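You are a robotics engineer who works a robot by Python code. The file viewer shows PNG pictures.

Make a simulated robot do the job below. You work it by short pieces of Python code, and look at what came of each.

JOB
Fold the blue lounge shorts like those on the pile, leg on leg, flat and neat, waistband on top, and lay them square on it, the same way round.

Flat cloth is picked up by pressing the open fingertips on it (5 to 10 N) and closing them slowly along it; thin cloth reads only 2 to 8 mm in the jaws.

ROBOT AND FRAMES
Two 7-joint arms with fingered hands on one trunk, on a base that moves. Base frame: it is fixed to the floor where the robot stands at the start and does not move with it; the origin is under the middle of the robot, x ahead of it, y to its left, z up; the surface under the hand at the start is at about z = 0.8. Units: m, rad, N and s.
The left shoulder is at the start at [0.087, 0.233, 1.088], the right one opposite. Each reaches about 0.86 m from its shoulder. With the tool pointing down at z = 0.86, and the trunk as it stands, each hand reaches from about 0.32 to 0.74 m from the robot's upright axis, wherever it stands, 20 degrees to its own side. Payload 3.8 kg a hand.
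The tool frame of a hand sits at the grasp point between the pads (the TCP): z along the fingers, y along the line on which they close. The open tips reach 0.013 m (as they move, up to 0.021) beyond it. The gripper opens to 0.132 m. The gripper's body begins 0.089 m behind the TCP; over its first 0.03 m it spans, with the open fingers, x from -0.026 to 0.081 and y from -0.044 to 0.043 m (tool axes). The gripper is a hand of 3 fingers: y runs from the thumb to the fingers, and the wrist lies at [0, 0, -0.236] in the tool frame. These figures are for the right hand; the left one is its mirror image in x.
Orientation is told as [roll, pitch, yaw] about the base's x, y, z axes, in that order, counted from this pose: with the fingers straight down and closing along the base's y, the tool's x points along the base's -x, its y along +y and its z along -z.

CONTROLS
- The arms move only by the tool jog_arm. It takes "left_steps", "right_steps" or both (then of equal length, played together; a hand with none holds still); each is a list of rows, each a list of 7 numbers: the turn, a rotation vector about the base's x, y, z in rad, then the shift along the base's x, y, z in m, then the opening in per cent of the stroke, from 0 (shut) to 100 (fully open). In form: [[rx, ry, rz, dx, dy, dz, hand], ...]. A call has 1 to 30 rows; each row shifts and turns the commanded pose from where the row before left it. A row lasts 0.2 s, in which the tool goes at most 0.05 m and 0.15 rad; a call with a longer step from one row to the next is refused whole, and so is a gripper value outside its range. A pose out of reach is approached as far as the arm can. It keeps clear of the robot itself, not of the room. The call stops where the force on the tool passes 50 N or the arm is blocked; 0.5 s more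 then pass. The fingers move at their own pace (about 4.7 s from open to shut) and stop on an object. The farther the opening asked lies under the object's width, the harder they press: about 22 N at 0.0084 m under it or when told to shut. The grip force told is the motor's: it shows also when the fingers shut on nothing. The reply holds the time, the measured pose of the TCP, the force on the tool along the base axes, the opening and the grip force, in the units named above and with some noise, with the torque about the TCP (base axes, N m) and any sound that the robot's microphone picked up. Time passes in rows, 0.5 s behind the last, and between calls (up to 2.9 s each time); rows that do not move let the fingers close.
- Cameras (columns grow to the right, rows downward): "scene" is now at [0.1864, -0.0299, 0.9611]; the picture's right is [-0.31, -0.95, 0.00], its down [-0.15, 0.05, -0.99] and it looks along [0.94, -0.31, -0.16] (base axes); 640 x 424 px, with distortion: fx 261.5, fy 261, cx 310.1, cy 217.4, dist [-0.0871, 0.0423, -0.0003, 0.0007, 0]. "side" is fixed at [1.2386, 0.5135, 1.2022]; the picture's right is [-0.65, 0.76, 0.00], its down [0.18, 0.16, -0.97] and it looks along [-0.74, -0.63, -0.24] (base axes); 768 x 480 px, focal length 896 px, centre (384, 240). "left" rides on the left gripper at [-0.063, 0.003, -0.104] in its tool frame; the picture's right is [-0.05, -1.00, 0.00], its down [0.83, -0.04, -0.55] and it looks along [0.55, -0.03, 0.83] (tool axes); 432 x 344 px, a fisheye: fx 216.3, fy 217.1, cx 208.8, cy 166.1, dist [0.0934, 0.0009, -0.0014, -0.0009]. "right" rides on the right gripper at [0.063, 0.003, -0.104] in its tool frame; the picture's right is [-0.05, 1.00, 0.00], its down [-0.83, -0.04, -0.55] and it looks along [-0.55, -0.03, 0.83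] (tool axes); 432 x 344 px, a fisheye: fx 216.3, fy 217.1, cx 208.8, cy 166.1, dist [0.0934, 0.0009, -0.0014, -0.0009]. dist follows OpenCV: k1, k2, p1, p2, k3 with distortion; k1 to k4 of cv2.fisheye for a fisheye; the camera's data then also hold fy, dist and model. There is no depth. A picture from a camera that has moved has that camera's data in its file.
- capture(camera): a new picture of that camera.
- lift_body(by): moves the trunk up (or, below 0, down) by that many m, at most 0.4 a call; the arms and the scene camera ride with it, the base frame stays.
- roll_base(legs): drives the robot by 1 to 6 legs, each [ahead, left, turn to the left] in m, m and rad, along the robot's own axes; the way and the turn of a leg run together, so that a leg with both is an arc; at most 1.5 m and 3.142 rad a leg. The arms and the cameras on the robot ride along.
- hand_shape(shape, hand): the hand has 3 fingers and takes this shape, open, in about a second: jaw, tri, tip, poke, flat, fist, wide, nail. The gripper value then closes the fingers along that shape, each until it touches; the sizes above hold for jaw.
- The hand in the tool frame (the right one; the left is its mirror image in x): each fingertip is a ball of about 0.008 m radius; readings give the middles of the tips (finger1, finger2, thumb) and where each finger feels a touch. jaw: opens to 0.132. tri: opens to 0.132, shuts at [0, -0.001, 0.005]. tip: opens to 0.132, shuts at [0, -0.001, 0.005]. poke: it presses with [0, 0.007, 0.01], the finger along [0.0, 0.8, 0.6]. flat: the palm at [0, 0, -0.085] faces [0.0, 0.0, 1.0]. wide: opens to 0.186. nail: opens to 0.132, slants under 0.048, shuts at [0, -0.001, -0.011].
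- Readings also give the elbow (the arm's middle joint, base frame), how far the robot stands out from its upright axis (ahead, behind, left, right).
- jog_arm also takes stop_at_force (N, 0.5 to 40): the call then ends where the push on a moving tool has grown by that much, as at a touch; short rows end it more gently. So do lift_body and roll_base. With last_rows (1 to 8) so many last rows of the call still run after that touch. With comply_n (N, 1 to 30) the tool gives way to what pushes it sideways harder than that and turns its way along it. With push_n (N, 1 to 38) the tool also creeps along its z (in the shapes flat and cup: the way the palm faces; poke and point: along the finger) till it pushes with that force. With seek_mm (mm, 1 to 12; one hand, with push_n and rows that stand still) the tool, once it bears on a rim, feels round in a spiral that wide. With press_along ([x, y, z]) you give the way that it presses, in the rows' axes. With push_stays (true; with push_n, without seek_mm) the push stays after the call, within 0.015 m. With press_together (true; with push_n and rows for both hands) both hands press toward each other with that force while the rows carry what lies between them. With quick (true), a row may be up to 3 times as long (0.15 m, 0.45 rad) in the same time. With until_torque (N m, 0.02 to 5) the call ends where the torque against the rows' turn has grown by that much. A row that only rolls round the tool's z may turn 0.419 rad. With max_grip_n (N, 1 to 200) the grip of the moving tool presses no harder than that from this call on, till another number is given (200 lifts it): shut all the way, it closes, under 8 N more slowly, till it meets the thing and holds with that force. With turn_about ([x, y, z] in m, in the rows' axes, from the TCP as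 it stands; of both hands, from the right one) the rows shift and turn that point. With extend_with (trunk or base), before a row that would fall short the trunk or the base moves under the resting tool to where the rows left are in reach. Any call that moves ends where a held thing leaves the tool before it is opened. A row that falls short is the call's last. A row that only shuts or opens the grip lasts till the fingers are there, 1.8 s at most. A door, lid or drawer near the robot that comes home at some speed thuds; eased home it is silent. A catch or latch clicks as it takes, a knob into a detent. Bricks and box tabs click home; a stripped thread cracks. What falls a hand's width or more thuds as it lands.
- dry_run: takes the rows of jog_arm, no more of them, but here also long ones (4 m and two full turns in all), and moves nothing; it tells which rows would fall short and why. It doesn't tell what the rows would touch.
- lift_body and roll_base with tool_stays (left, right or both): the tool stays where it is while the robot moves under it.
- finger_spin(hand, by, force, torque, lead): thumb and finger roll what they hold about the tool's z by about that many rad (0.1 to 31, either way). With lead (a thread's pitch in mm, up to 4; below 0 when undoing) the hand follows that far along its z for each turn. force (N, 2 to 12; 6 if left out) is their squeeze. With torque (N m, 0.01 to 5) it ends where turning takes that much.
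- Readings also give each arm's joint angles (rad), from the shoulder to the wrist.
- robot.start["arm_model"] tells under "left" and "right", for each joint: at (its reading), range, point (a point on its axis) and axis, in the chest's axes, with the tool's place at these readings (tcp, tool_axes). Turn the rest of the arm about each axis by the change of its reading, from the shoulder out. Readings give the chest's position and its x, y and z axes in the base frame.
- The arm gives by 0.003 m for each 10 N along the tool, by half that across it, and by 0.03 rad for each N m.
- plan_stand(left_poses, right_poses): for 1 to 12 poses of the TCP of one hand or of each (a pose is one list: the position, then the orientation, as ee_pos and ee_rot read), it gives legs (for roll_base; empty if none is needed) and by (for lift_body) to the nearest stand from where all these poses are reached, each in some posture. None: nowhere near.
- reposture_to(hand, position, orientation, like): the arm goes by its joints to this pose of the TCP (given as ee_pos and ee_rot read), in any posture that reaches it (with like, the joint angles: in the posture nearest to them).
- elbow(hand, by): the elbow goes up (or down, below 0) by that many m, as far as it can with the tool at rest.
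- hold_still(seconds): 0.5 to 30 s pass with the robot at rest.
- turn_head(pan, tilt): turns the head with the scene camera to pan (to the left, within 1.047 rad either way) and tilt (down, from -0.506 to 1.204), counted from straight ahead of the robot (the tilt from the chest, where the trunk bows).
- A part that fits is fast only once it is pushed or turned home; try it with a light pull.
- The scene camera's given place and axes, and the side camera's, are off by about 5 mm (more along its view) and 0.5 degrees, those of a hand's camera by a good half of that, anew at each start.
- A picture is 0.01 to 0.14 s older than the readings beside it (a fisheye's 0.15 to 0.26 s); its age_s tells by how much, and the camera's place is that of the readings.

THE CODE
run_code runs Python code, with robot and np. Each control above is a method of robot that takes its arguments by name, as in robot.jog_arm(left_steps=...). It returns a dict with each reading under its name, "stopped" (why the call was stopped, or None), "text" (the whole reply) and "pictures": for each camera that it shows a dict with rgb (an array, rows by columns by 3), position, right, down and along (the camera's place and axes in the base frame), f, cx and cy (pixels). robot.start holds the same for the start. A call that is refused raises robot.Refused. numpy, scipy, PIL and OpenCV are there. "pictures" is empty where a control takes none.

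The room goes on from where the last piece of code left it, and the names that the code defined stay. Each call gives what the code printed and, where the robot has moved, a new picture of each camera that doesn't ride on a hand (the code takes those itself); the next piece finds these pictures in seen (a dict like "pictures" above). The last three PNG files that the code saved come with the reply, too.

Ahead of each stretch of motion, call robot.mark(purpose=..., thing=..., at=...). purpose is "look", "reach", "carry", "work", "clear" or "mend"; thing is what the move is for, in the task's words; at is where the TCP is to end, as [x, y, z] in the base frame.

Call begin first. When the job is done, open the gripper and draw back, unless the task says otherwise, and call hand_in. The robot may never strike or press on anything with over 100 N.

Request:
begin()

```text
The code runs in /workdir/runs/start0.
clock: 0.0
left_ee_pos: [0.4342, 0.0238, 1.0021]
left_ee_rot: [-0.005, 0.007, 0.002]
left_wrist_force: [0.0, 0.0, 0.0]
left_wrist_torque: [0.0, 0.0, 0.0]
left_grip_width: 0.132
left_gripper_force: 0.0
left_shape: jaw
left_fingertips: [[-0.0127, 0.0739, 0.0051], [0.0119, 0.0733, 0.0052], [0.0002, -0.0747, 0.0046]]
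left_joint angles: [2.323, 0.869, -1.319, 1.796, -1.171, 1.632, -0.106]
left_elbow: [0.3759, 0.316, 1.2079]
right_ee_pos: [0.4084, -0.3211, 1.04]
right_ee_rot: [-0.009, 0.0, -0.002]
right_wrist_force: [0.0, 0.0, 0.0]
right_wrist_torque: [0.0, 0.0, 0.0]
right_grip_width: 0.132
right_gripper_force: 0.1
right_shape: jaw
right_fingertips: [[0.0107, 0.0739, 0.0056], [-0.0132, 0.0742, 0.0048], [0.0002, -0.0748, 0.0038]]
right_joint angles: [2.669, 1.723, -1.773, 2.012, -1.098, 1.74, 2.386]
right_elbow: [0.1892, -0.5129, 1.2149]
trunk travel left (down, up): [-0.375, 0.106]
robot x, y, heading: [0.0012, -0.0006, -0.002]
stands out: [0.53, 0.28, 0.37, 0.59]
chest position: [0.041, -0.0, 1.0744]
chest axes: [[0.8932, 0.0, -0.4496], [0.0, 1.0, 0.0], [0.4496, 0.0, 0.8932]]
head pan, tilt: [-0.316, 0.162]
at 0 s; pictures: scene, side
```

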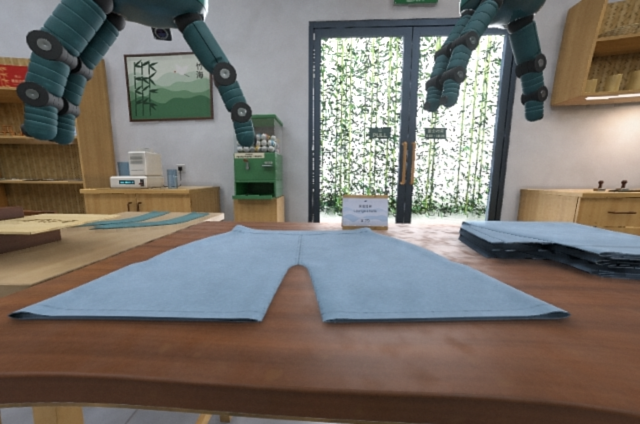

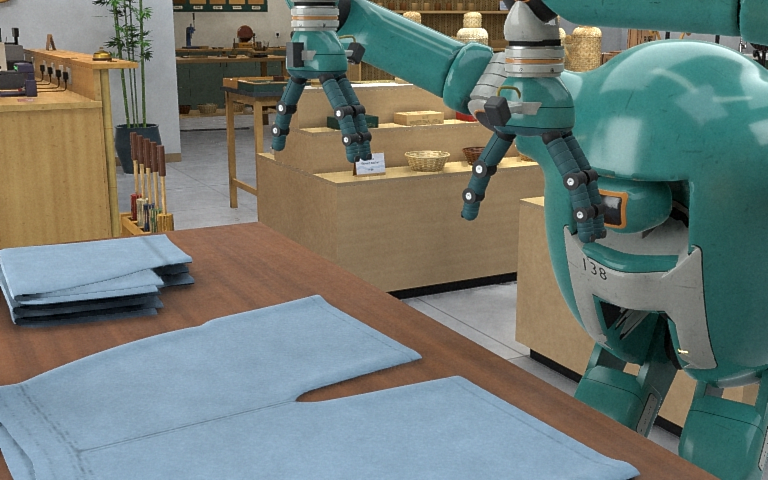

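```python
import cv2, json
from PIL import Image
print(robot.start.keys())
print([m for m in dir(robot) if not m.startswith('_')])
pics={}
for c in ['scene','side','left','right']:
    r=robot.capture(camera=c)
    p=r['pictures'][c]; pics[c]=p
    print(c,{k:v for k,v in p.items() if k!='rgb'})
def save(p,name,s=2,crop=None):
    im=Image.fromarray(p['rgb'] if isinstance(p,dict) else p)
    if crop: im=im.crop(crop)
    im=im.resize((int(im.width*s),int(im.height*s)),Image.LANCZOS); im.save(name)
save(pics['left'],'l.png');save(pics['right'],'r.png');save(pics['scene'],'s.png')
print(robot.start['arm_model'])
```

```text
dict_keys(['stopped', 'text', 'clock', 'left_ee_pos', 'left_ee_rot', 'left_wrist_force', 'left_wrist_torque', 'left_grip_width', 'left_gripper_force', 'left_shape', 'left_fingertips', 'left_joint angles', 'left_elbow', 'right_ee_pos', 'right_ee_rot', 'right_wrist_force', 'right_wrist_torque', 'right_grip_width', 'right_gripper_force', 'right_shape', 'right_fingertips', 'right_joint angles', 'right_elbow', 'trunk travel left (down, up)', 'robot x, y, heading', 'stands out', 'chest position', 'chest axes', 'head pan, tilt', 'pictures', 'arm_model'])
['Refused', 'start']
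scene {'position': array([ 0.1864, -0.0299,  0.9611]), 'right': array([-0.31  , -0.9507,  0.    ]), 'down': array([-0.1542,  0.0503, -0.9868]), 'along': array([ 0.9382, -0.3059, -0.1622]), 'f': 261.5, 'cx': 310.1, 'cy': 217.4, 'fy': 261.0, 'dist': array([-0.0871,  0.0423, -0.0003,  0.0007,  0.    ]), 'model': 'radial', 'age_s': 0.022}
side {'position': array([1.2386, 0.5135, 1.2022]), 'right': array([-0.6527,  0.7576,  0.    ]), 'down': array([ 0.1815,  0.1564, -0.9709]), 'along': array([-0.7355, -0.6337, -0.2396]), 'f': 895.7, 'cx': 384.0, 'cy': 240.0, 'age_s': 0.027}
left {'position': array([0.4973, 0.0278, 1.106 ]), 'right': array([ 0.0553, -0.9985,  0.0048]), 'down': array([-0.8262, -0.043 ,  0.5618]), 'along': array([-0.5607, -0.0351, -0.8273]), 'f': 216.3, 'cx': 208.8, 'cy': 166.1, 'fy': 217.1, 'dist': array([ 0.0934,  0.0009, -0.0014, -0.0009]), 'model': 'fisheye', 'age_s': 0.183}
right {'position': array([ 0.3462, -0.3154,  1.1446]), 'right': array([ 0.0526,  0.9986, -0.0093]), 'down': array([ 0.8314, -0.0386,  0.5542]), 'along': array([ 0.5531, -0.0369, -0.8323]), 'f': 216.3, 'cx': 208.8, 'cy': 166.1, 'fy': 217.1, 'dist': array([ 0.0934,  0.0009, -0.0014, -0.0009]), 'model': 'fisheye', 'age_s': 0.197}
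{'left': {'at': [2.32268, 0.8697, -1.31982, 1.79682, -1.17199, 1.63136, -0.10716], 'range': [[-1.15192, 2.96706], [-0.40143, 2.56563], [-2.56563, 2.56563], [0.03491, 2.51327], [-2.86234, 2.86234], [-2.00713, 2.00713], [-3.00197, 3.00197]], 'point': [[0.02, 0.1739, 0.0], [0.0349, 0.2328, 0.0328], [0.0944, 0.2662, 0.1014], [0.2394, 0.3164, 0.2694], [0.2651, 0.2256, 0.3019], [0.2791, 0.0249, 0.3236], [0.3035, 0.0246, 0.2744]], 'axis': [[0.0, -0.9553, -0.2955], [-0.6831, -0.2158, 0.6977], [-0.615, -0.3454, -0.7089], [0.7595, -0.0177, -0.6503], [-0.0689, 0.9918, -0.1074], [0.891, 0.1096, 0.4405], [-0.4437, 0.0052, 0.8962]], 'slides': [False, False, False, False, False, False, False], 'tcp': [0.3839, 0.0237, 0.1118], 'tool_axes': [[-0.8962, -0.0026, -0.4437], [0.0, 1.0, -0.0058], [0.4437, -0.0052, -0.8962]]}, 'right': {'at': [2.66808, 1.72229, -1.7736, 2.01167, -1.09729, 1.73957, 2.38534], 'range': [[-1.15192, 2.96706], [-0.40143, 2.56563], [-2.56563, 2.56563], [0.03491, 2.51327], [-2.86234, 2.86234], [-2.00713, 2.00713], [-3.00197, 3.00197]], 'point': [[0.02, -0.1739, 0.0], [0.0293, -0.2315, 0.0368], [0.0358, -0.3191, 0.0773], [0.0694, -0.5128, 0.1921], [0.1298, -0.464, 0.2547], [0.2376, -0.3188, 0.3455], [0.2623, -0.3193, 0.2963]], 'axis': [[0.0, -0.9553, 0.2955], [0.89, -0.1348, -0.4356], [0.0675, -0.9059, 0.4181], [-0.7809, 0.2129, 0.5873], [0.5328, 0.7177, 0.4483], [-0.6463, 0.6871, -0.3319], [0.449, -0.0092, -0.8935]], 'slides': [False, False, False, False, False, False, False], 'tcp': [0.3438, -0.321, 0.1343], 'tool_axes': [[-0.8935, 0.0014, -0.449], [0.0054, 1.0, -0.0076], [0.449, -0.0092, -0.8935]]}}
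at 0 s; pictures: l.png, r.png, s.png
```

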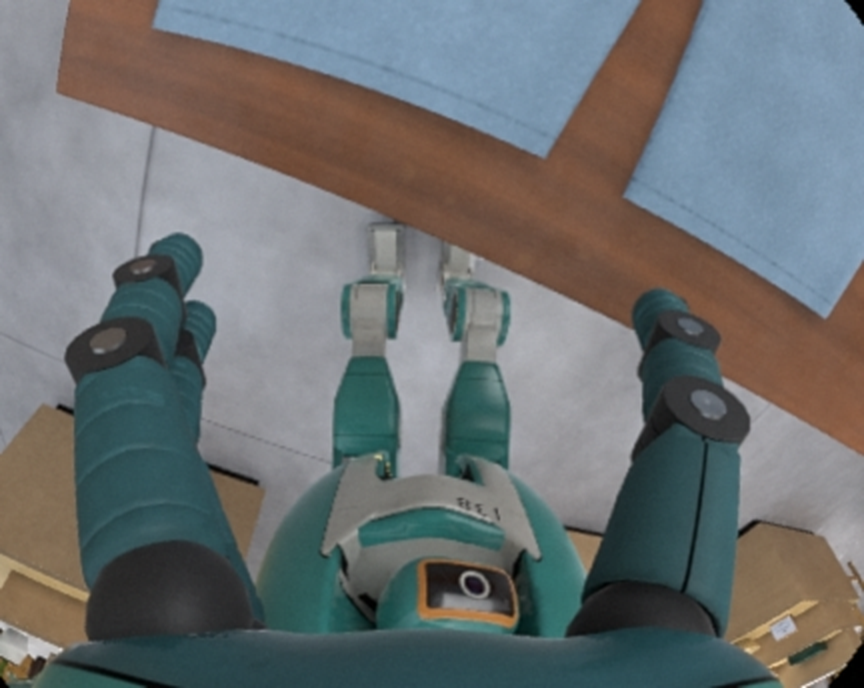

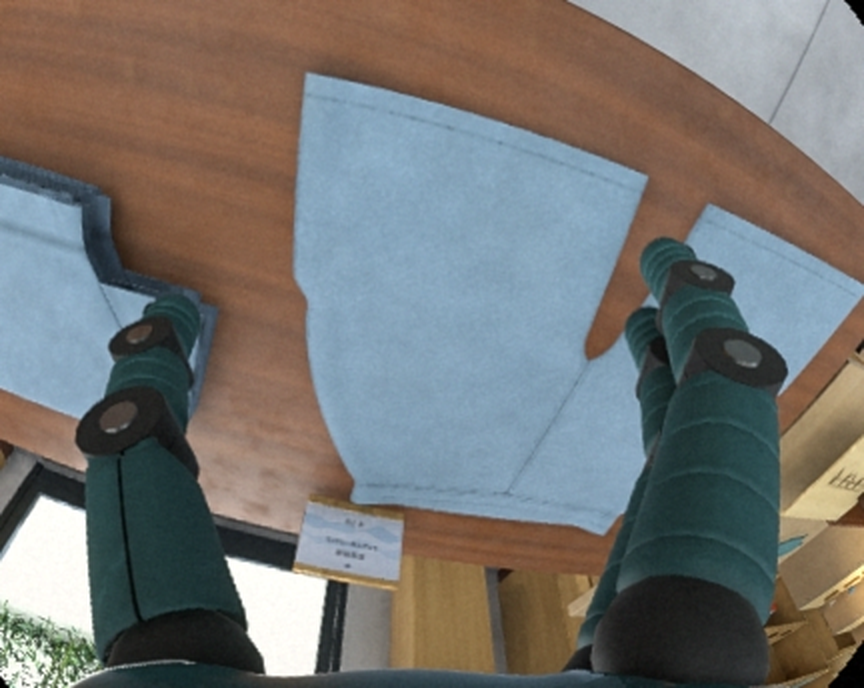

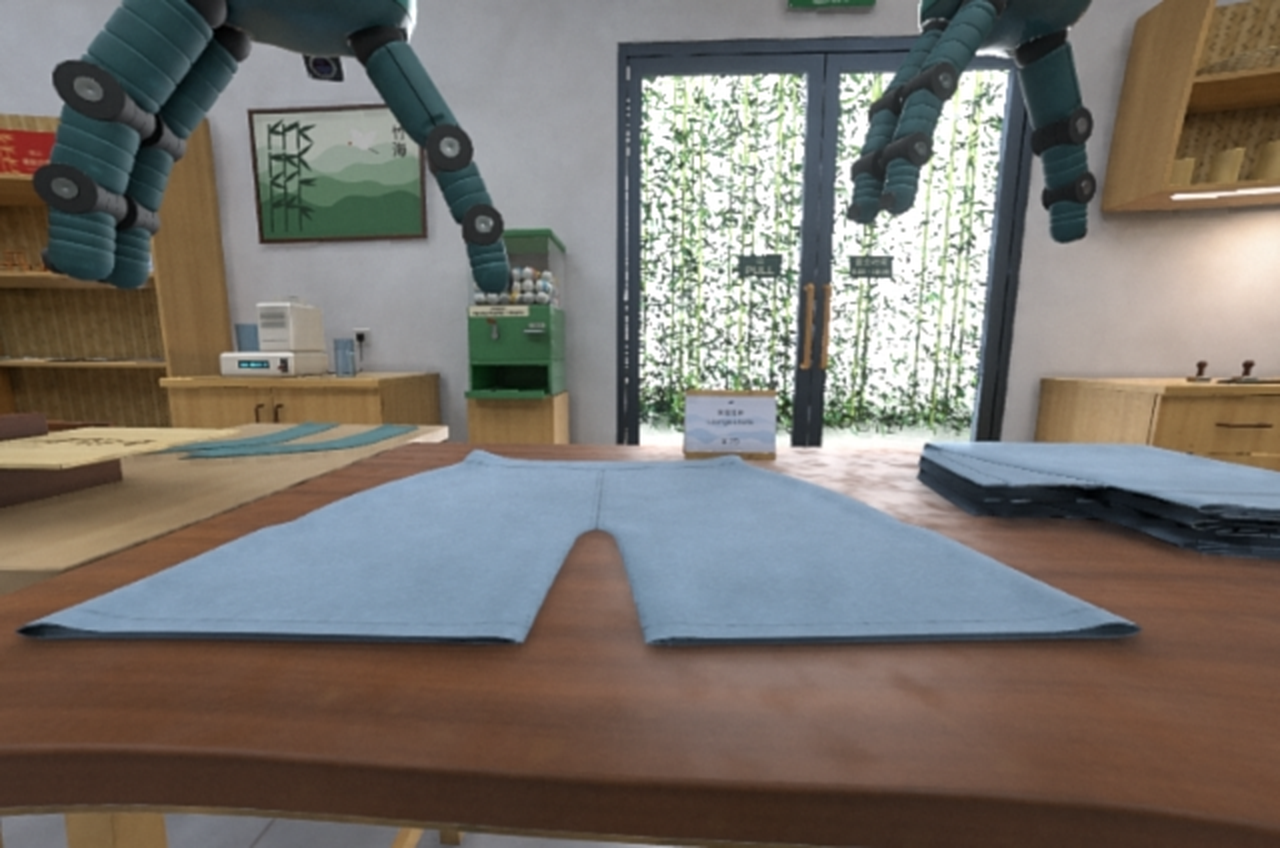

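```python
def proj(p,P):
    P=np.asarray(P,float); d=P-p['position']
    x=d@p['right'];y=d@p['down'];z=d@p['along']
    fx=p['f'];fy=p.get('fy',fx);m=p.get('model')
    if m=='fisheye':
        r=np.hypot(x,y);th=np.arctan2(r,z);k=p['dist']
        td=th*(1+k[0]*th**2+k[1]*th**4+k[2]*th**6+k[3]*th**8)
        s=td/np.maximum(r,1e-9);u=x*s;v=y*s
        bad=th>1.45
    else:
        bad=z<0.02; z=np.where(bad,1,z)
        u=x/z;v=y/z
        if m=='radial':
            k1,k2,p1,p2,k3=p['dist'];r2=u*u+v*v;f=1+k1*r2+k2*r2*r2+k3*r2**3
            u,v=u*f+2*p1*u*v+p2*(r2+2*u*u),v*f+p1*(r2+2*v*v)+2*p2*u*v
    U=np.where(bad,-1e4,u*fx+p['cx']);V=np.where(bad,-1e4,v*fy+p['cy'])
    return np.stack([U,V],-1)
def ray(p,u,v):
    fx=p['f'];fy=p.get('fy',fx);m=p.get('model')
    K=np.array([[fx,0,p['cx']],[0,fy,p['cy']],[0,0,1]])
    pt=np.array([[[u,v]]],float)
    if m=='fisheye':
        a=(u-p['cx'])/fx;b=(v-p['cy'])/fy;td=np.hypot(a,b);th=td;k=p['dist']
        for _ in range(30): th=td/(1+k[0]*th**2+k[1]*th**4+k[2]*th**6+k[3]*th**8)
        d=np.array([a/td*np.sin(th),b/td*np.sin(th),np.cos(th)])
    elif m=='radial':
        a,b=cv2.undistortPointsIter(pt,K,np.array(p['dist']),None,None,(3,100,1e-9))[0,0]; d=np.array([a,b,1])
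    else: d=np.array([(u-p['cx'])/fx,(v-p['cy'])/fy,1])
    w=d[0]*p['right']+d[1]*p['down']+d[2]*p['along']
    return w/np.linalg.norm(w)
def onz(p,u,v,z):
    w=ray(p,u,v);o=p['position'];return o+w*(z-o[2])/w[2]
def tri(obs):
    A=np.zeros((3,3));b=np.zeros(3)
    for p,u,v in obs:
        w=ray(p,u,v);M=np.eye(3)-np.outer(w,w);A+=M;b+=M@p['position']
    X=np.linalg.solve(A,b)
    return X,[np.round(proj(p,X)-[u,v],1) for p,u,v in obs]
def top(p,z=0.8,xr=(0.1,1.1),yr=(-1.0,0.4),res=0.00125,name=None,grid=True):
    xs=np.arange(xr[1],xr[0],-res);ys=np.arange(yr[1],yr[0],-res)
    X,Y=np.meshgrid(xs,ys,indexing='ij')
    uv=proj(p,np.stack([X,Y,np.full_like(X,z)],-1)).astype(np.float32)
    im=cv2.remap(p['rgb'],uv[...,0],uv[...,1],cv2.INTER_CUBIC)
    if grid:
        for x in np.arange(np.ceil(xr[0]*10)/10,xr[1],0.1):
            r=int(round((xr[1]-x)/res));cv2.line(im,(0,r),(im.shape[1],r),(255,255,0),1);cv2.putText(im,'%.1f'%x,(2,r-2),0,0.45,(255,255,255),1)
        for y in np.arange(np.ceil(yr[0]*10)/10,yr[1],0.1):
            c=int(round((yr[1]-y)/res));cv2.line(im,(c,0),(c,im.shape[0]),(255,255,0),1);cv2.putText(im,'%.1f'%y,(c+2,12),0,0.45,(255,255,255),1)
    if name: Image.fromarray(im).save(name)
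    return im
top(pics['right'],name='tr.png');top(pics['side'],name='ts.png');save(pics['side'],'sd.png',s=4,crop=(0,200,300,380))
S,D,L,R=pics['scene'],pics['side'],pics['left'],pics['right']
print('R outer hem',tri([(S,569,315),(D,319,295),(R,153.5,36),(L,413.5,159)]))
print('R inner hem',tri([(S,323.5,321),(D,421,357),(R,324,88),(L,312,98)]))
print('L inner hem',tri([(S,262,321),(D,459,376),(R,354,102),(L,273,78.5)]))
print('L outer hem',tri([(S,9,315),(D,640,473),(L,76.5,14.5)]))
print('crotch',tri([(S,298,265),(D,296,401),(R,295,179)]))
```

```text
R outer hem (array([ 0.34132402, -0.39440711,  0.8090269 ]), [array([ 7.2, -1.8]), array([-3.8, -3.2]), array([ 2.5, -0.3]), array([-3.7, -2.6])])
R inner hem (array([ 0.42652853, -0.12822425,  0.80220966]), [array([4.1, 1.5]), array([-1.3, -2.5]), array([ 1.7, -0.5]), array([-2.1, -3. ])])
L inner hem (array([ 0.44657079, -0.06188329,  0.80179572]), [array([1.9, 2.4]), array([-5.4, -2.9]), array([ 2.3, -1.7]), array([-3. , -2.5])])
L outer hem (array([0.52946912, 0.20583808, 0.80628316]), [array([-2.8,  4.9]), array([-2.4, -3.9]), array([-1.7, -2. ])])
crotch (array([ 0.61748251, -0.1499945 ,  0.79903395]), [array([1.3, 1. ]), array([-1.5, -0.1]), array([1.6, 0.4])])
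at 0 s; pictures: tr.png, ts.png, sd.png
```

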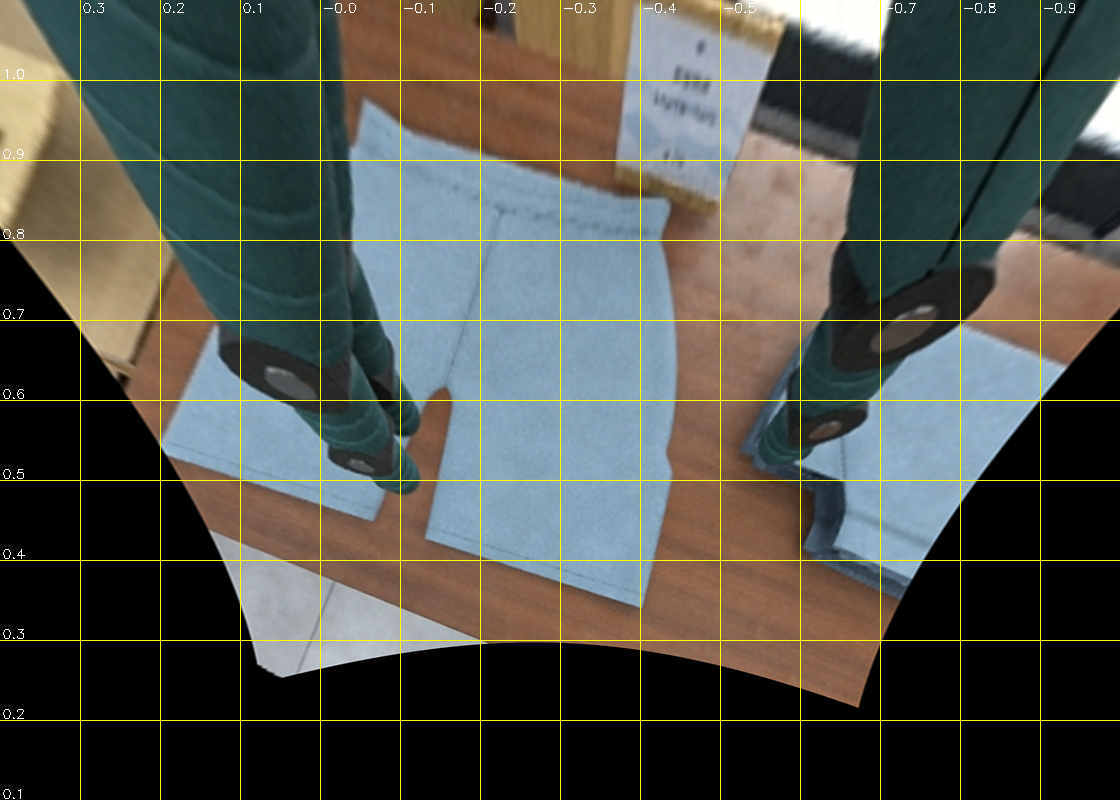

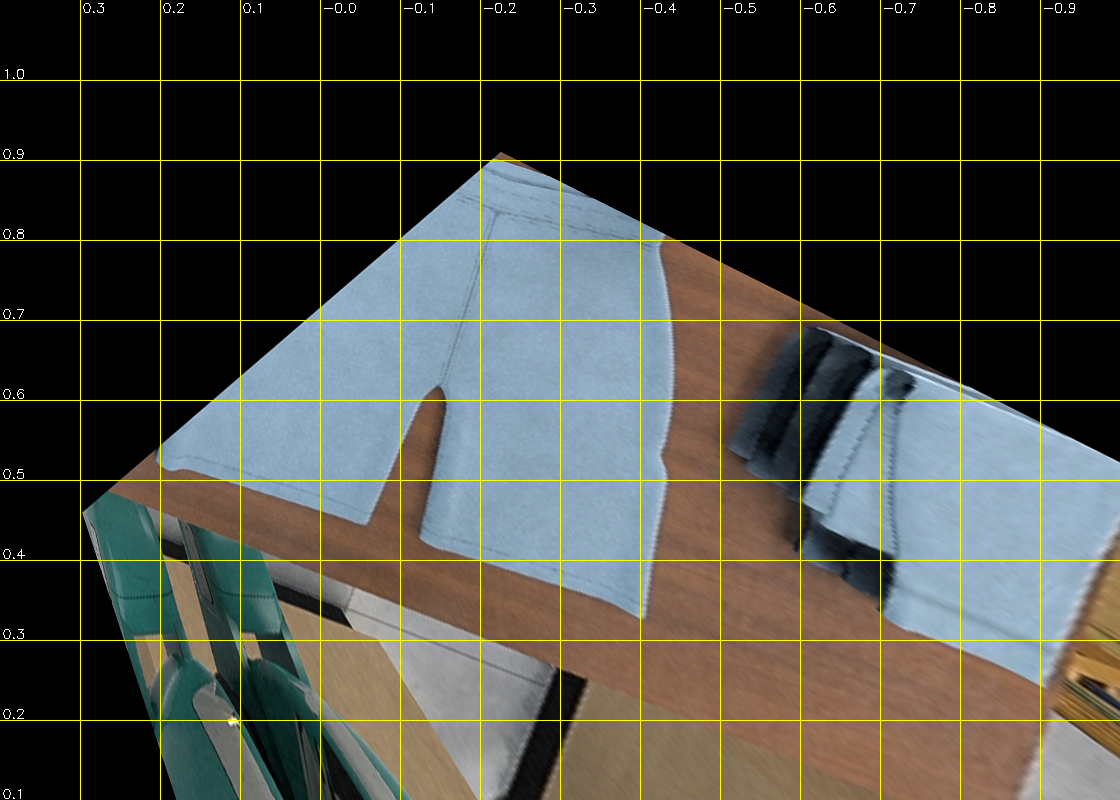

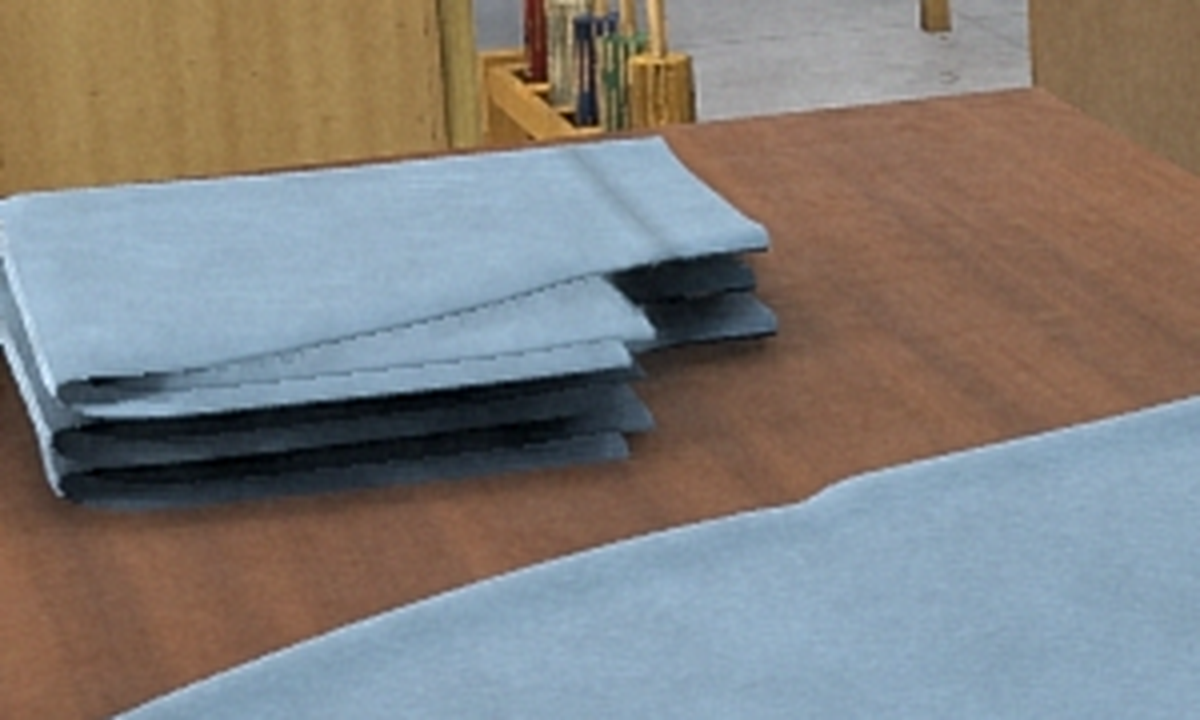

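```python
def avg(c,n=6):
    ps=[robot.capture(camera=c)['pictures'][c] for _ in range(n)]
    p=dict(ps[-1]);p['rgb']=np.mean([q['rgb'].astype(float) for q in ps],0).round().astype(np.uint8);return p
S,D,R=avg('scene'),avg('side'),avg('right')
def gam(p,g=0.6):
    q=dict(p);q['rgb']=(255*(p['rgb']/255.)**g).astype(np.uint8);return q
save(gam(D,.7),'a.png',s=6,crop=(0,220,210,340))
save(gam(S,.7),'b.png',s=6,crop=(440,200,640,300))
save(gam(R,.8),'c.png',s=6,crop=(0,60,140,240))
```

```text
at 0 s; pictures: a.png, b.png, c.png
```

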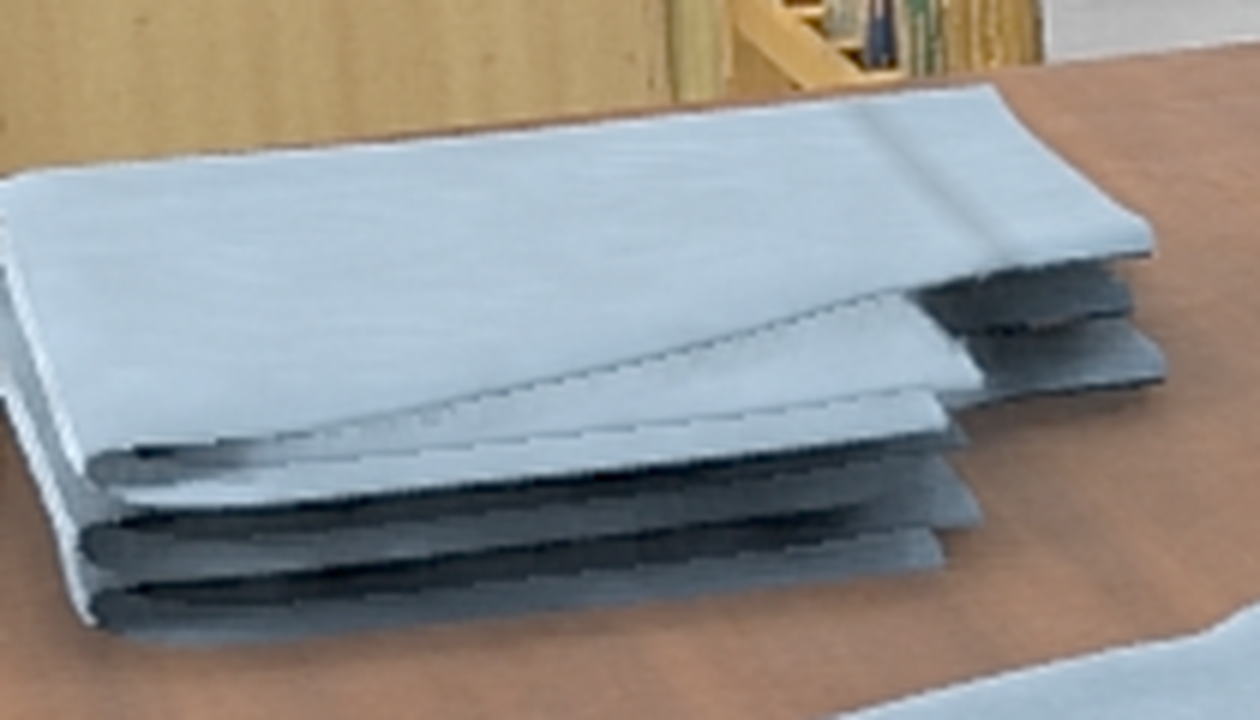

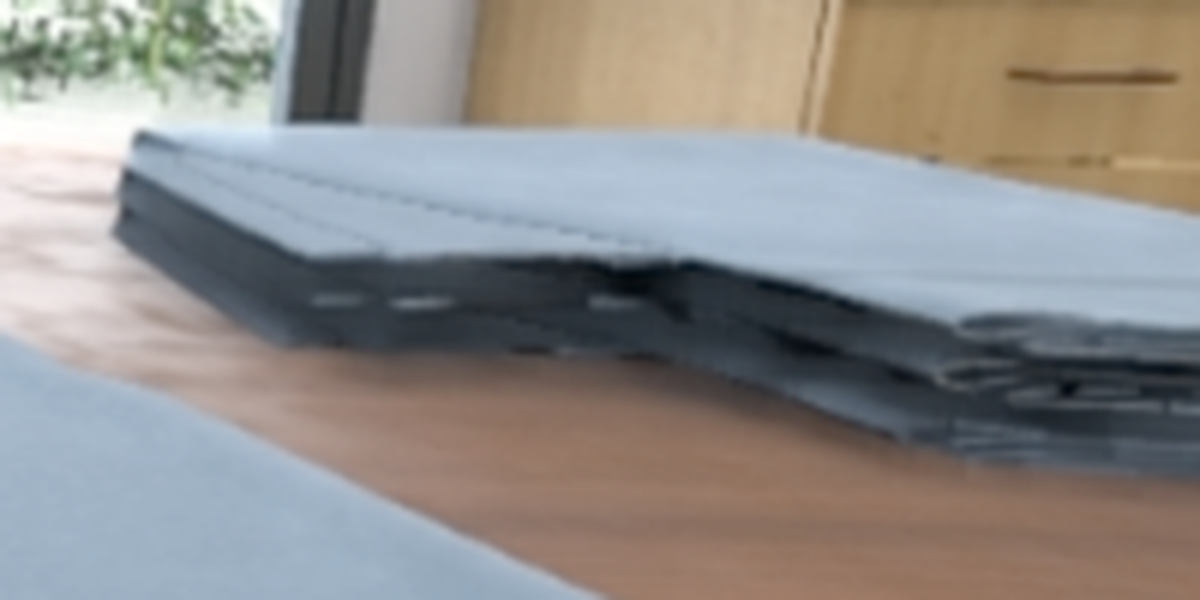

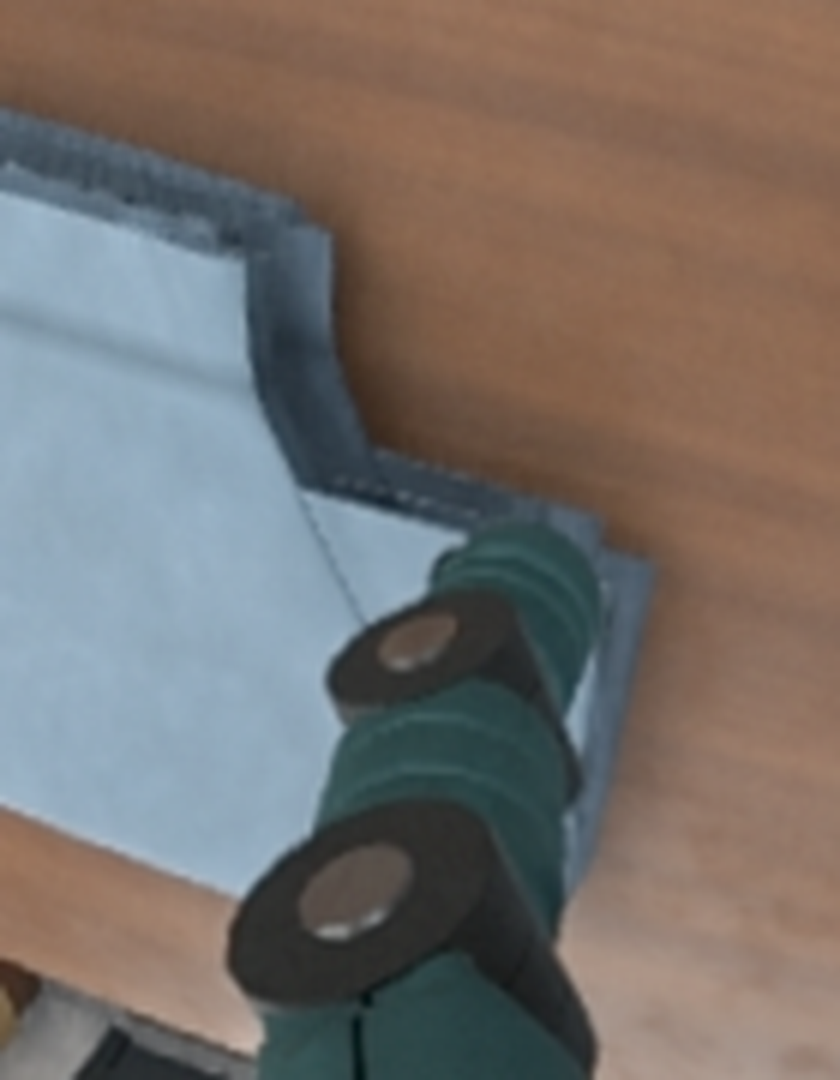

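```python
np.set_printoptions(precision=4,suppress=True,linewidth=160)
print('wb L',tri([(D,191.3,257.5),(S,598.7,253.7),(R,40.3,102.8)]))
print('fold L',tri([(D,14.2,295.8),(S,462.5,221.2)]))
print('fold R',tri([(D,2.0,248.7),(S,574.5,222.0)]))
print('hem up',tri([(D,163.2,283.7),(S,503.7,241.5)]))
print('hem low',tri([(D,157.5,290.8),(S,491.5,242.5)]))
for z in (0.845,0.855):
    print(z,[onz(D,*q,z) for q in [(191.3,257.5),(165,233.8),(14.2,295.8),(2,248.7),(163.2,283.7)]])
top(D,z=0.85,xr=(0.2,0.85),yr=(-1.0,-0.35),res=0.0008,name='a.png')
top(R,z=0.85,xr=(0.2,0.85),yr=(-1.0,-0.35),res=0.0008,name='b.png')
th=np.radians(-17.5);eu=np.array([np.cos(th),np.sin(th),0]);ev=np.array([-np.sin(th),np.cos(th),0])
def W(u,v,z): return u*eu+v*ev+np.array([0,0,z])
for lp,rp in [([[*W(.91,-.13,.81),0,0,th]],[[*W(.47,-.25,.81),0,0,th]]),
              ([[*W(.91,-.13,.81),0,0,th],[*W(.91,.21,.81),0,0,th]],[[*W(.47,-.25,.81),0,0,th],[*W(.47,.33,.81),0,0,th]]),
              ([[*W(.91,-.13,.81),0,-.4,th],[*W(.91,.21,.81),0,-.4,th]],[[*W(.47,-.25,.81),0,0,th],[*W(.47,.33,.81),0,0,th]])]:
    try:
        r=robot.plan_stand(left_poses=lp,right_poses=rp);print(r)
    except Exception as e: print(e)
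```

```text
wb L (array([ 0.4114, -0.5987,  0.8393]), [array([-0.9,  0.6]), array([ 4.3, -1.2]), array([2.3, 0.6])])
fold L (array([ 0.6904, -0.6158,  0.8414]), [array([-0.1, -0.6]), array([-0.2,  0.3])])
fold R (array([ 0.5781, -0.872 ,  0.8429]), [array([-0.1, -1.1]), array([-0.4,  0.7])])
hem up (array([ 0.5159, -0.525 ,  0.8366]), [array([-0.2, -0.7]), array([-0.2,  0.5])])
hem low (array([ 0.5328, -0.5154,  0.8316]), [array([-0.1, -0.5]), array([-0.2,  0.3])])
0.845 [array([ 0.4214, -0.5829,  0.845 ]), array([ 0.3533, -0.7443,  0.845 ]), array([ 0.6973, -0.6015,  0.845 ]), array([ 0.5854, -0.8567,  0.845 ]), array([ 0.5344, -0.4983,  0.845 ])]
0.855 [array([ 0.4443, -0.5522,  0.855 ]), array([ 0.3781, -0.7091,  0.855 ]), array([ 0.7125, -0.5703,  0.855 ]), array([ 0.6037, -0.8184,  0.855 ]), array([ 0.5541, -0.4699,  0.855 ])]
{'stopped': None, 'text': 'legs: [[0.15, -0.225, 0.0], [0.0, 0.0, -1.047]]\nby: 0.0', 'legs': [[0.15, -0.225, 0.0], [0.0, 0.0, -1.047]], 'by': 0.0, 'pictures': {}}
{'stopped': None, 'text': 'legs: None\nby: None', 'legs': None, 'by': None, 'pictures': {}}
{'stopped': None, 'text': 'legs: None\nby: None', 'legs': None, 'by': None, 'pictures': {}}
at 0 s; pictures: scene, side, a.png, b.png
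```

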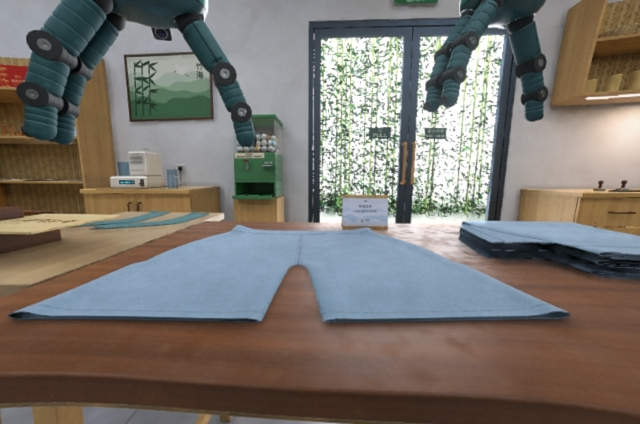

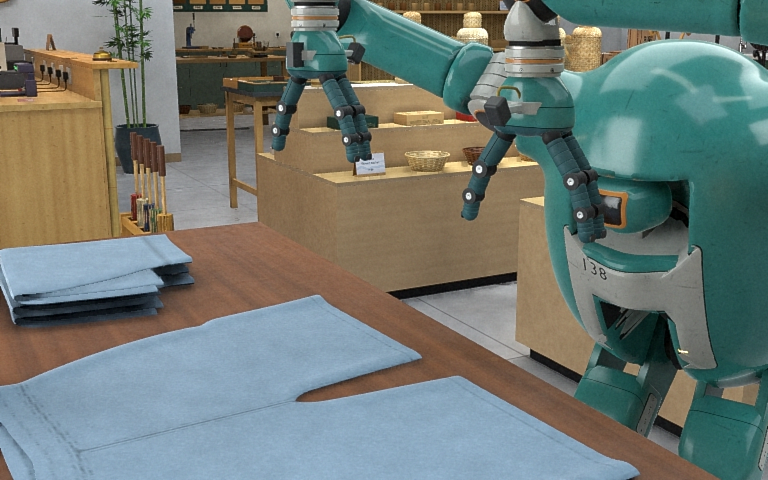

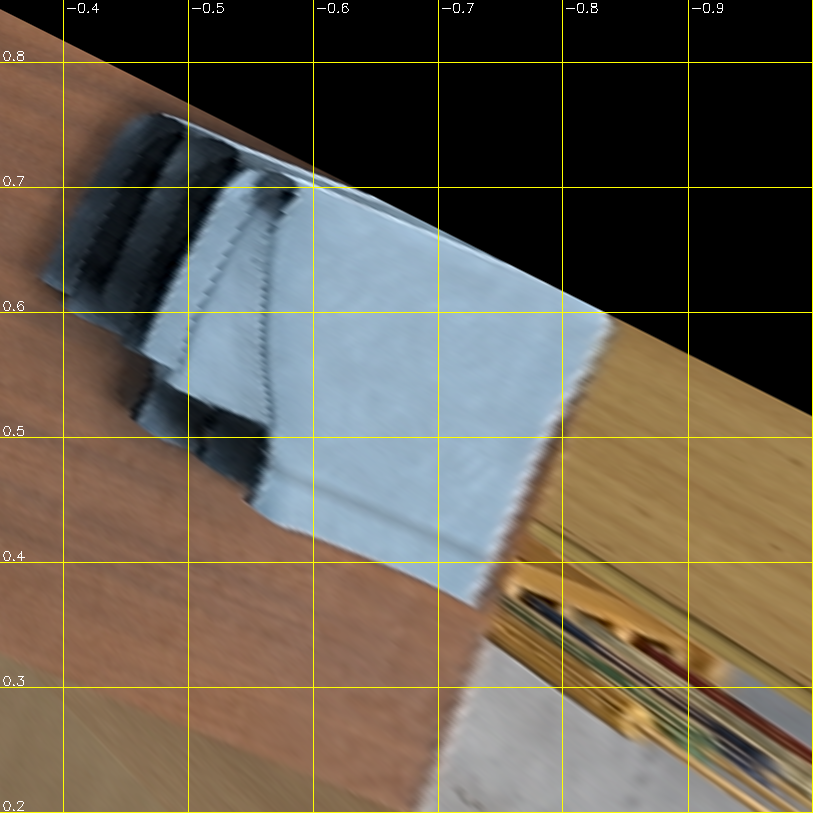

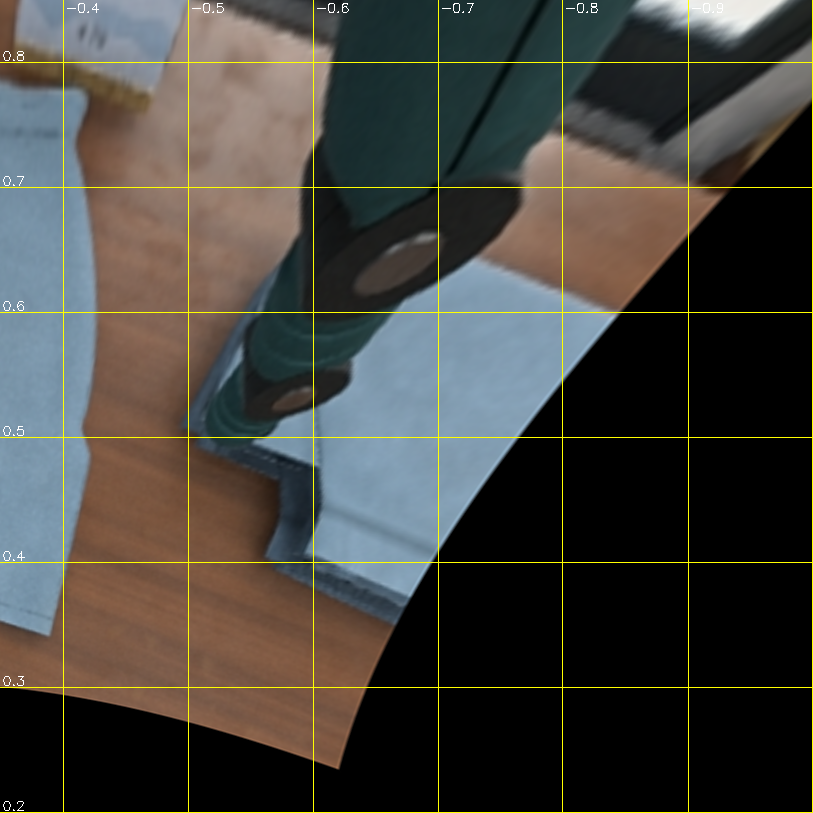

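```python
L=avg('left')
print('138',tri([(D,595,270),(L,239,251)]))
save(L,'a.png',s=3,crop=(90,90,330,344))
save(D,'b.png',s=2.5,crop=(500,0,768,480))
top(L,z=0.0,xr=(-1.3,0.9),yr=(-1.3,1.3),res=0.003,name='c.png')
print('table edge',[onz(L,*q,0.8) for q in [(28.5,46),(100,72),(200,110),(320,163),(431,226)]])
print([onz(D,*q,0.8) for q in [(258,222),(400,303),(600,415),(715,479)]])
print([onz(R,*q,0.8) for q in [(283,0),(360,43),(431,102)]])
```

```text
138 (array([ 0.1281, -0.0534,  0.8592]), [array([-0.8,  0.5]), array([-0.4,  0.4])])
table edge [array([0.494, 0.299, 0.8  ]), array([0.4444, 0.18  , 0.8   ]), array([0.3887, 0.0333, 0.8   ]), array([ 0.3072, -0.1863,  0.8   ]), array([ 0.0925, -0.7226,  0.8   ])]
[array([ 0.0556, -0.8451,  0.8   ]), array([ 0.2793, -0.2823,  0.8   ]), array([0.4353, 0.1196, 0.8   ]), array([0.4899, 0.2619, 0.8   ])]
[array([ 0.2966, -0.2099,  0.8   ]), array([ 0.349 , -0.0743,  0.8   ]), array([0.4376, 0.1384, 0.8   ])]
at 0 s; pictures: a.png, b.png, c.png
```

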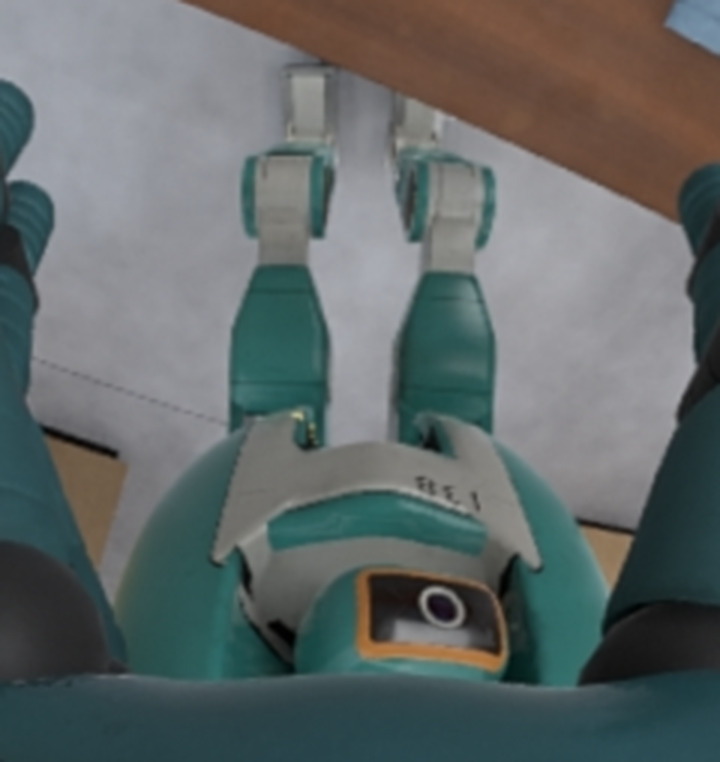

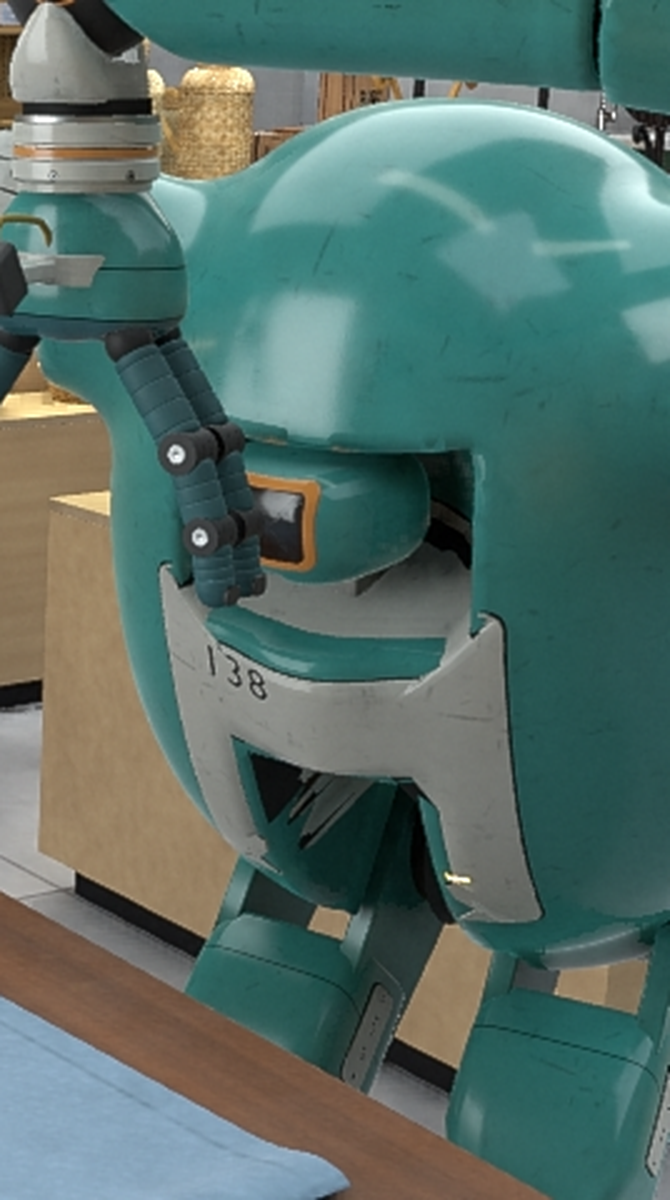

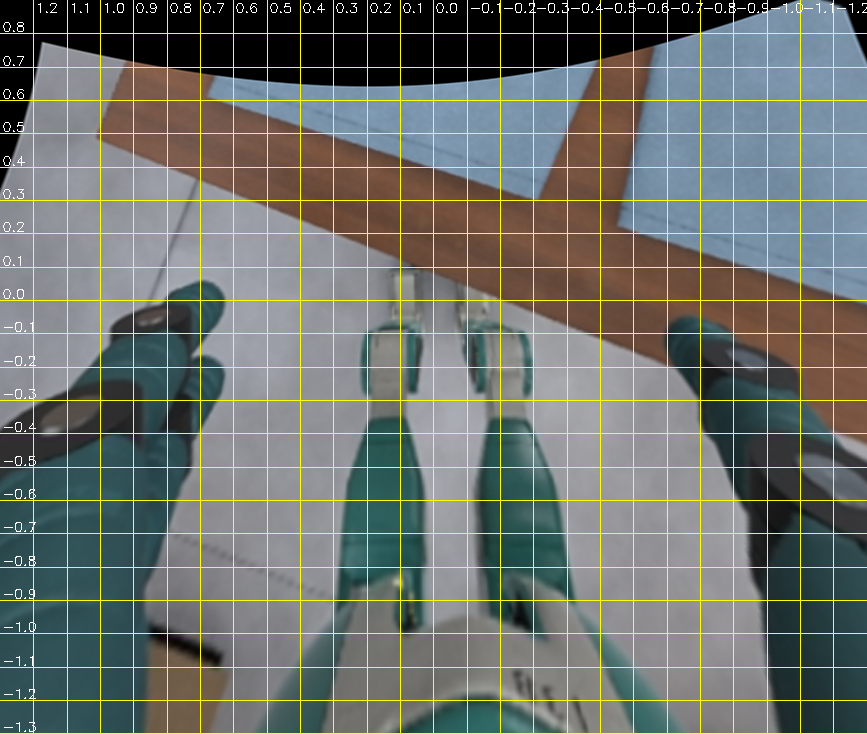

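```python
from scipy.spatial.transform import Rotation as Rot, Slerp
from scipy.optimize import least_squares
R0=np.diag([-1.,1,-1])
def rpy2R(r): return Rot.from_euler('xyz',r).as_matrix()@R0
def R2rpy(M): return Rot.from_matrix(M@R0.T).as_euler('xyz')
def Rz(a): return Rot.from_euler('z',a).as_matrix()
AM=robot.start['arm_model']
CP=np.array(robot.start['chest position']);CA=np.array(robot.start['chest axes']).T
def fk(hand,q):
    m=AM[hand];M=np.eye(3);t=np.zeros(3);pts=[]
    for i in range(7):
        p=np.array(m['point'][i]);a=np.array(m['axis'][i]);a=a/np.linalg.norm(a)
        pts.append(M@p+t)
        Ri=Rot.from_rotvec(a*(q[i]-m['at'][i])).as_matrix()
        t=M@(p-Ri@p)+t;M=M@Ri
    tcp=M@np.array(m['tcp'])+t;T=M@np.array(m['tool_axes']).T
    return CA@tcp+CP,CA@T,np.array(pts)@CA.T+CP
for h in ('left','right'):
    p,T,pts=fk(h,AM[h]['at']);print(p,R2rpy(T));print(pts)
def UV(P): P=np.asarray(P);return np.array([P@eu,P@ev,P[2]])
save(S,'a.png',s=8,crop=(300,185,420,250))
save(R,'b.png',s=7,crop=(125,205,255,305))
def topuv(p,z=0.803,ur=(0.33,1.03),vr=(-0.4,0.45),res=0.0008,name=None,step=0.05,ang=None):
    a=th if ang is None else ang
    e1=np.array([np.cos(a),np.sin(a),0]);e2=np.array([-np.sin(a),np.cos(a),0])
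    us=np.arange(ur[1],ur[0],-res);vs=np.arange(vr[1],vr[0],-res)
    U,V=np.meshgrid(us,vs,indexing='ij')
    P=U[...,None]*e1+V[...,None]*e2+np.array([0,0,z])
    uv=proj(p,P).astype(np.float32)
    im=cv2.remap(p['rgb'],uv[...,0],uv[...,1],cv2.INTER_CUBIC);ov=im.copy()
    if step:
        for x in np.arange(np.ceil(ur[0]/step)*step,ur[1],step):
            r=int(round((ur[1]-x)/res));cv2.line(ov,(0,r),(im.shape[1],r),(255,255,0),1);cv2.putText(im,'%.2f'%x,(2,r-2),0,0.4,(255,255,255),1);cv2.putText(ov,'%.2f'%x,(2,r-2),0,0.4,(255,255,255),1)
        for y in np.arange(np.ceil(vr[0]/step)*step,vr[1],step):
            c=int(round((vr[1]-y)/res));cv2.line(ov,(c,0),(c,im.shape[0]),(255,255,0),1);cv2.putText(im,'%.2f'%y,(c+2,12),0,0.4,(255,255,255),1);cv2.putText(ov,'%.2f'%y,(c+2,12),0,0.4,(255,255,255),1)
        im=(0.65*im+0.35*ov).astype(np.uint8)
    if name: Image.fromarray(im).save(name)
    return im
topuv(R,name='c.png');
```

```text
[0.4342 0.0237 1.0017] [-0.0052  0.0066  0.0026]
[[0.0589 0.1739 1.0654]
 [0.0869 0.2328 1.088 ]
 [0.1709 0.2662 1.1225]
 [0.376  0.3164 1.2074]
 [0.4135 0.2256 1.2249]
 [0.4358 0.0249 1.238 ]
 [0.4355 0.0246 1.183 ]]
[ 0.4085 -0.321   1.0398] [-0.0092  0.0007 -0.0014]
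[[ 0.0589 -0.1739  1.0654]
 [ 0.0837 -0.2315  1.0941]
 [ 0.1077 -0.3191  1.1273]
 [ 0.1894 -0.5128  1.2148]
 [ 0.2715 -0.464   1.2435]
 [ 0.4086 -0.3188  1.2762]
 [ 0.4085 -0.3193  1.2211]]
at 0 s; pictures: a.png, b.png, c.png
```

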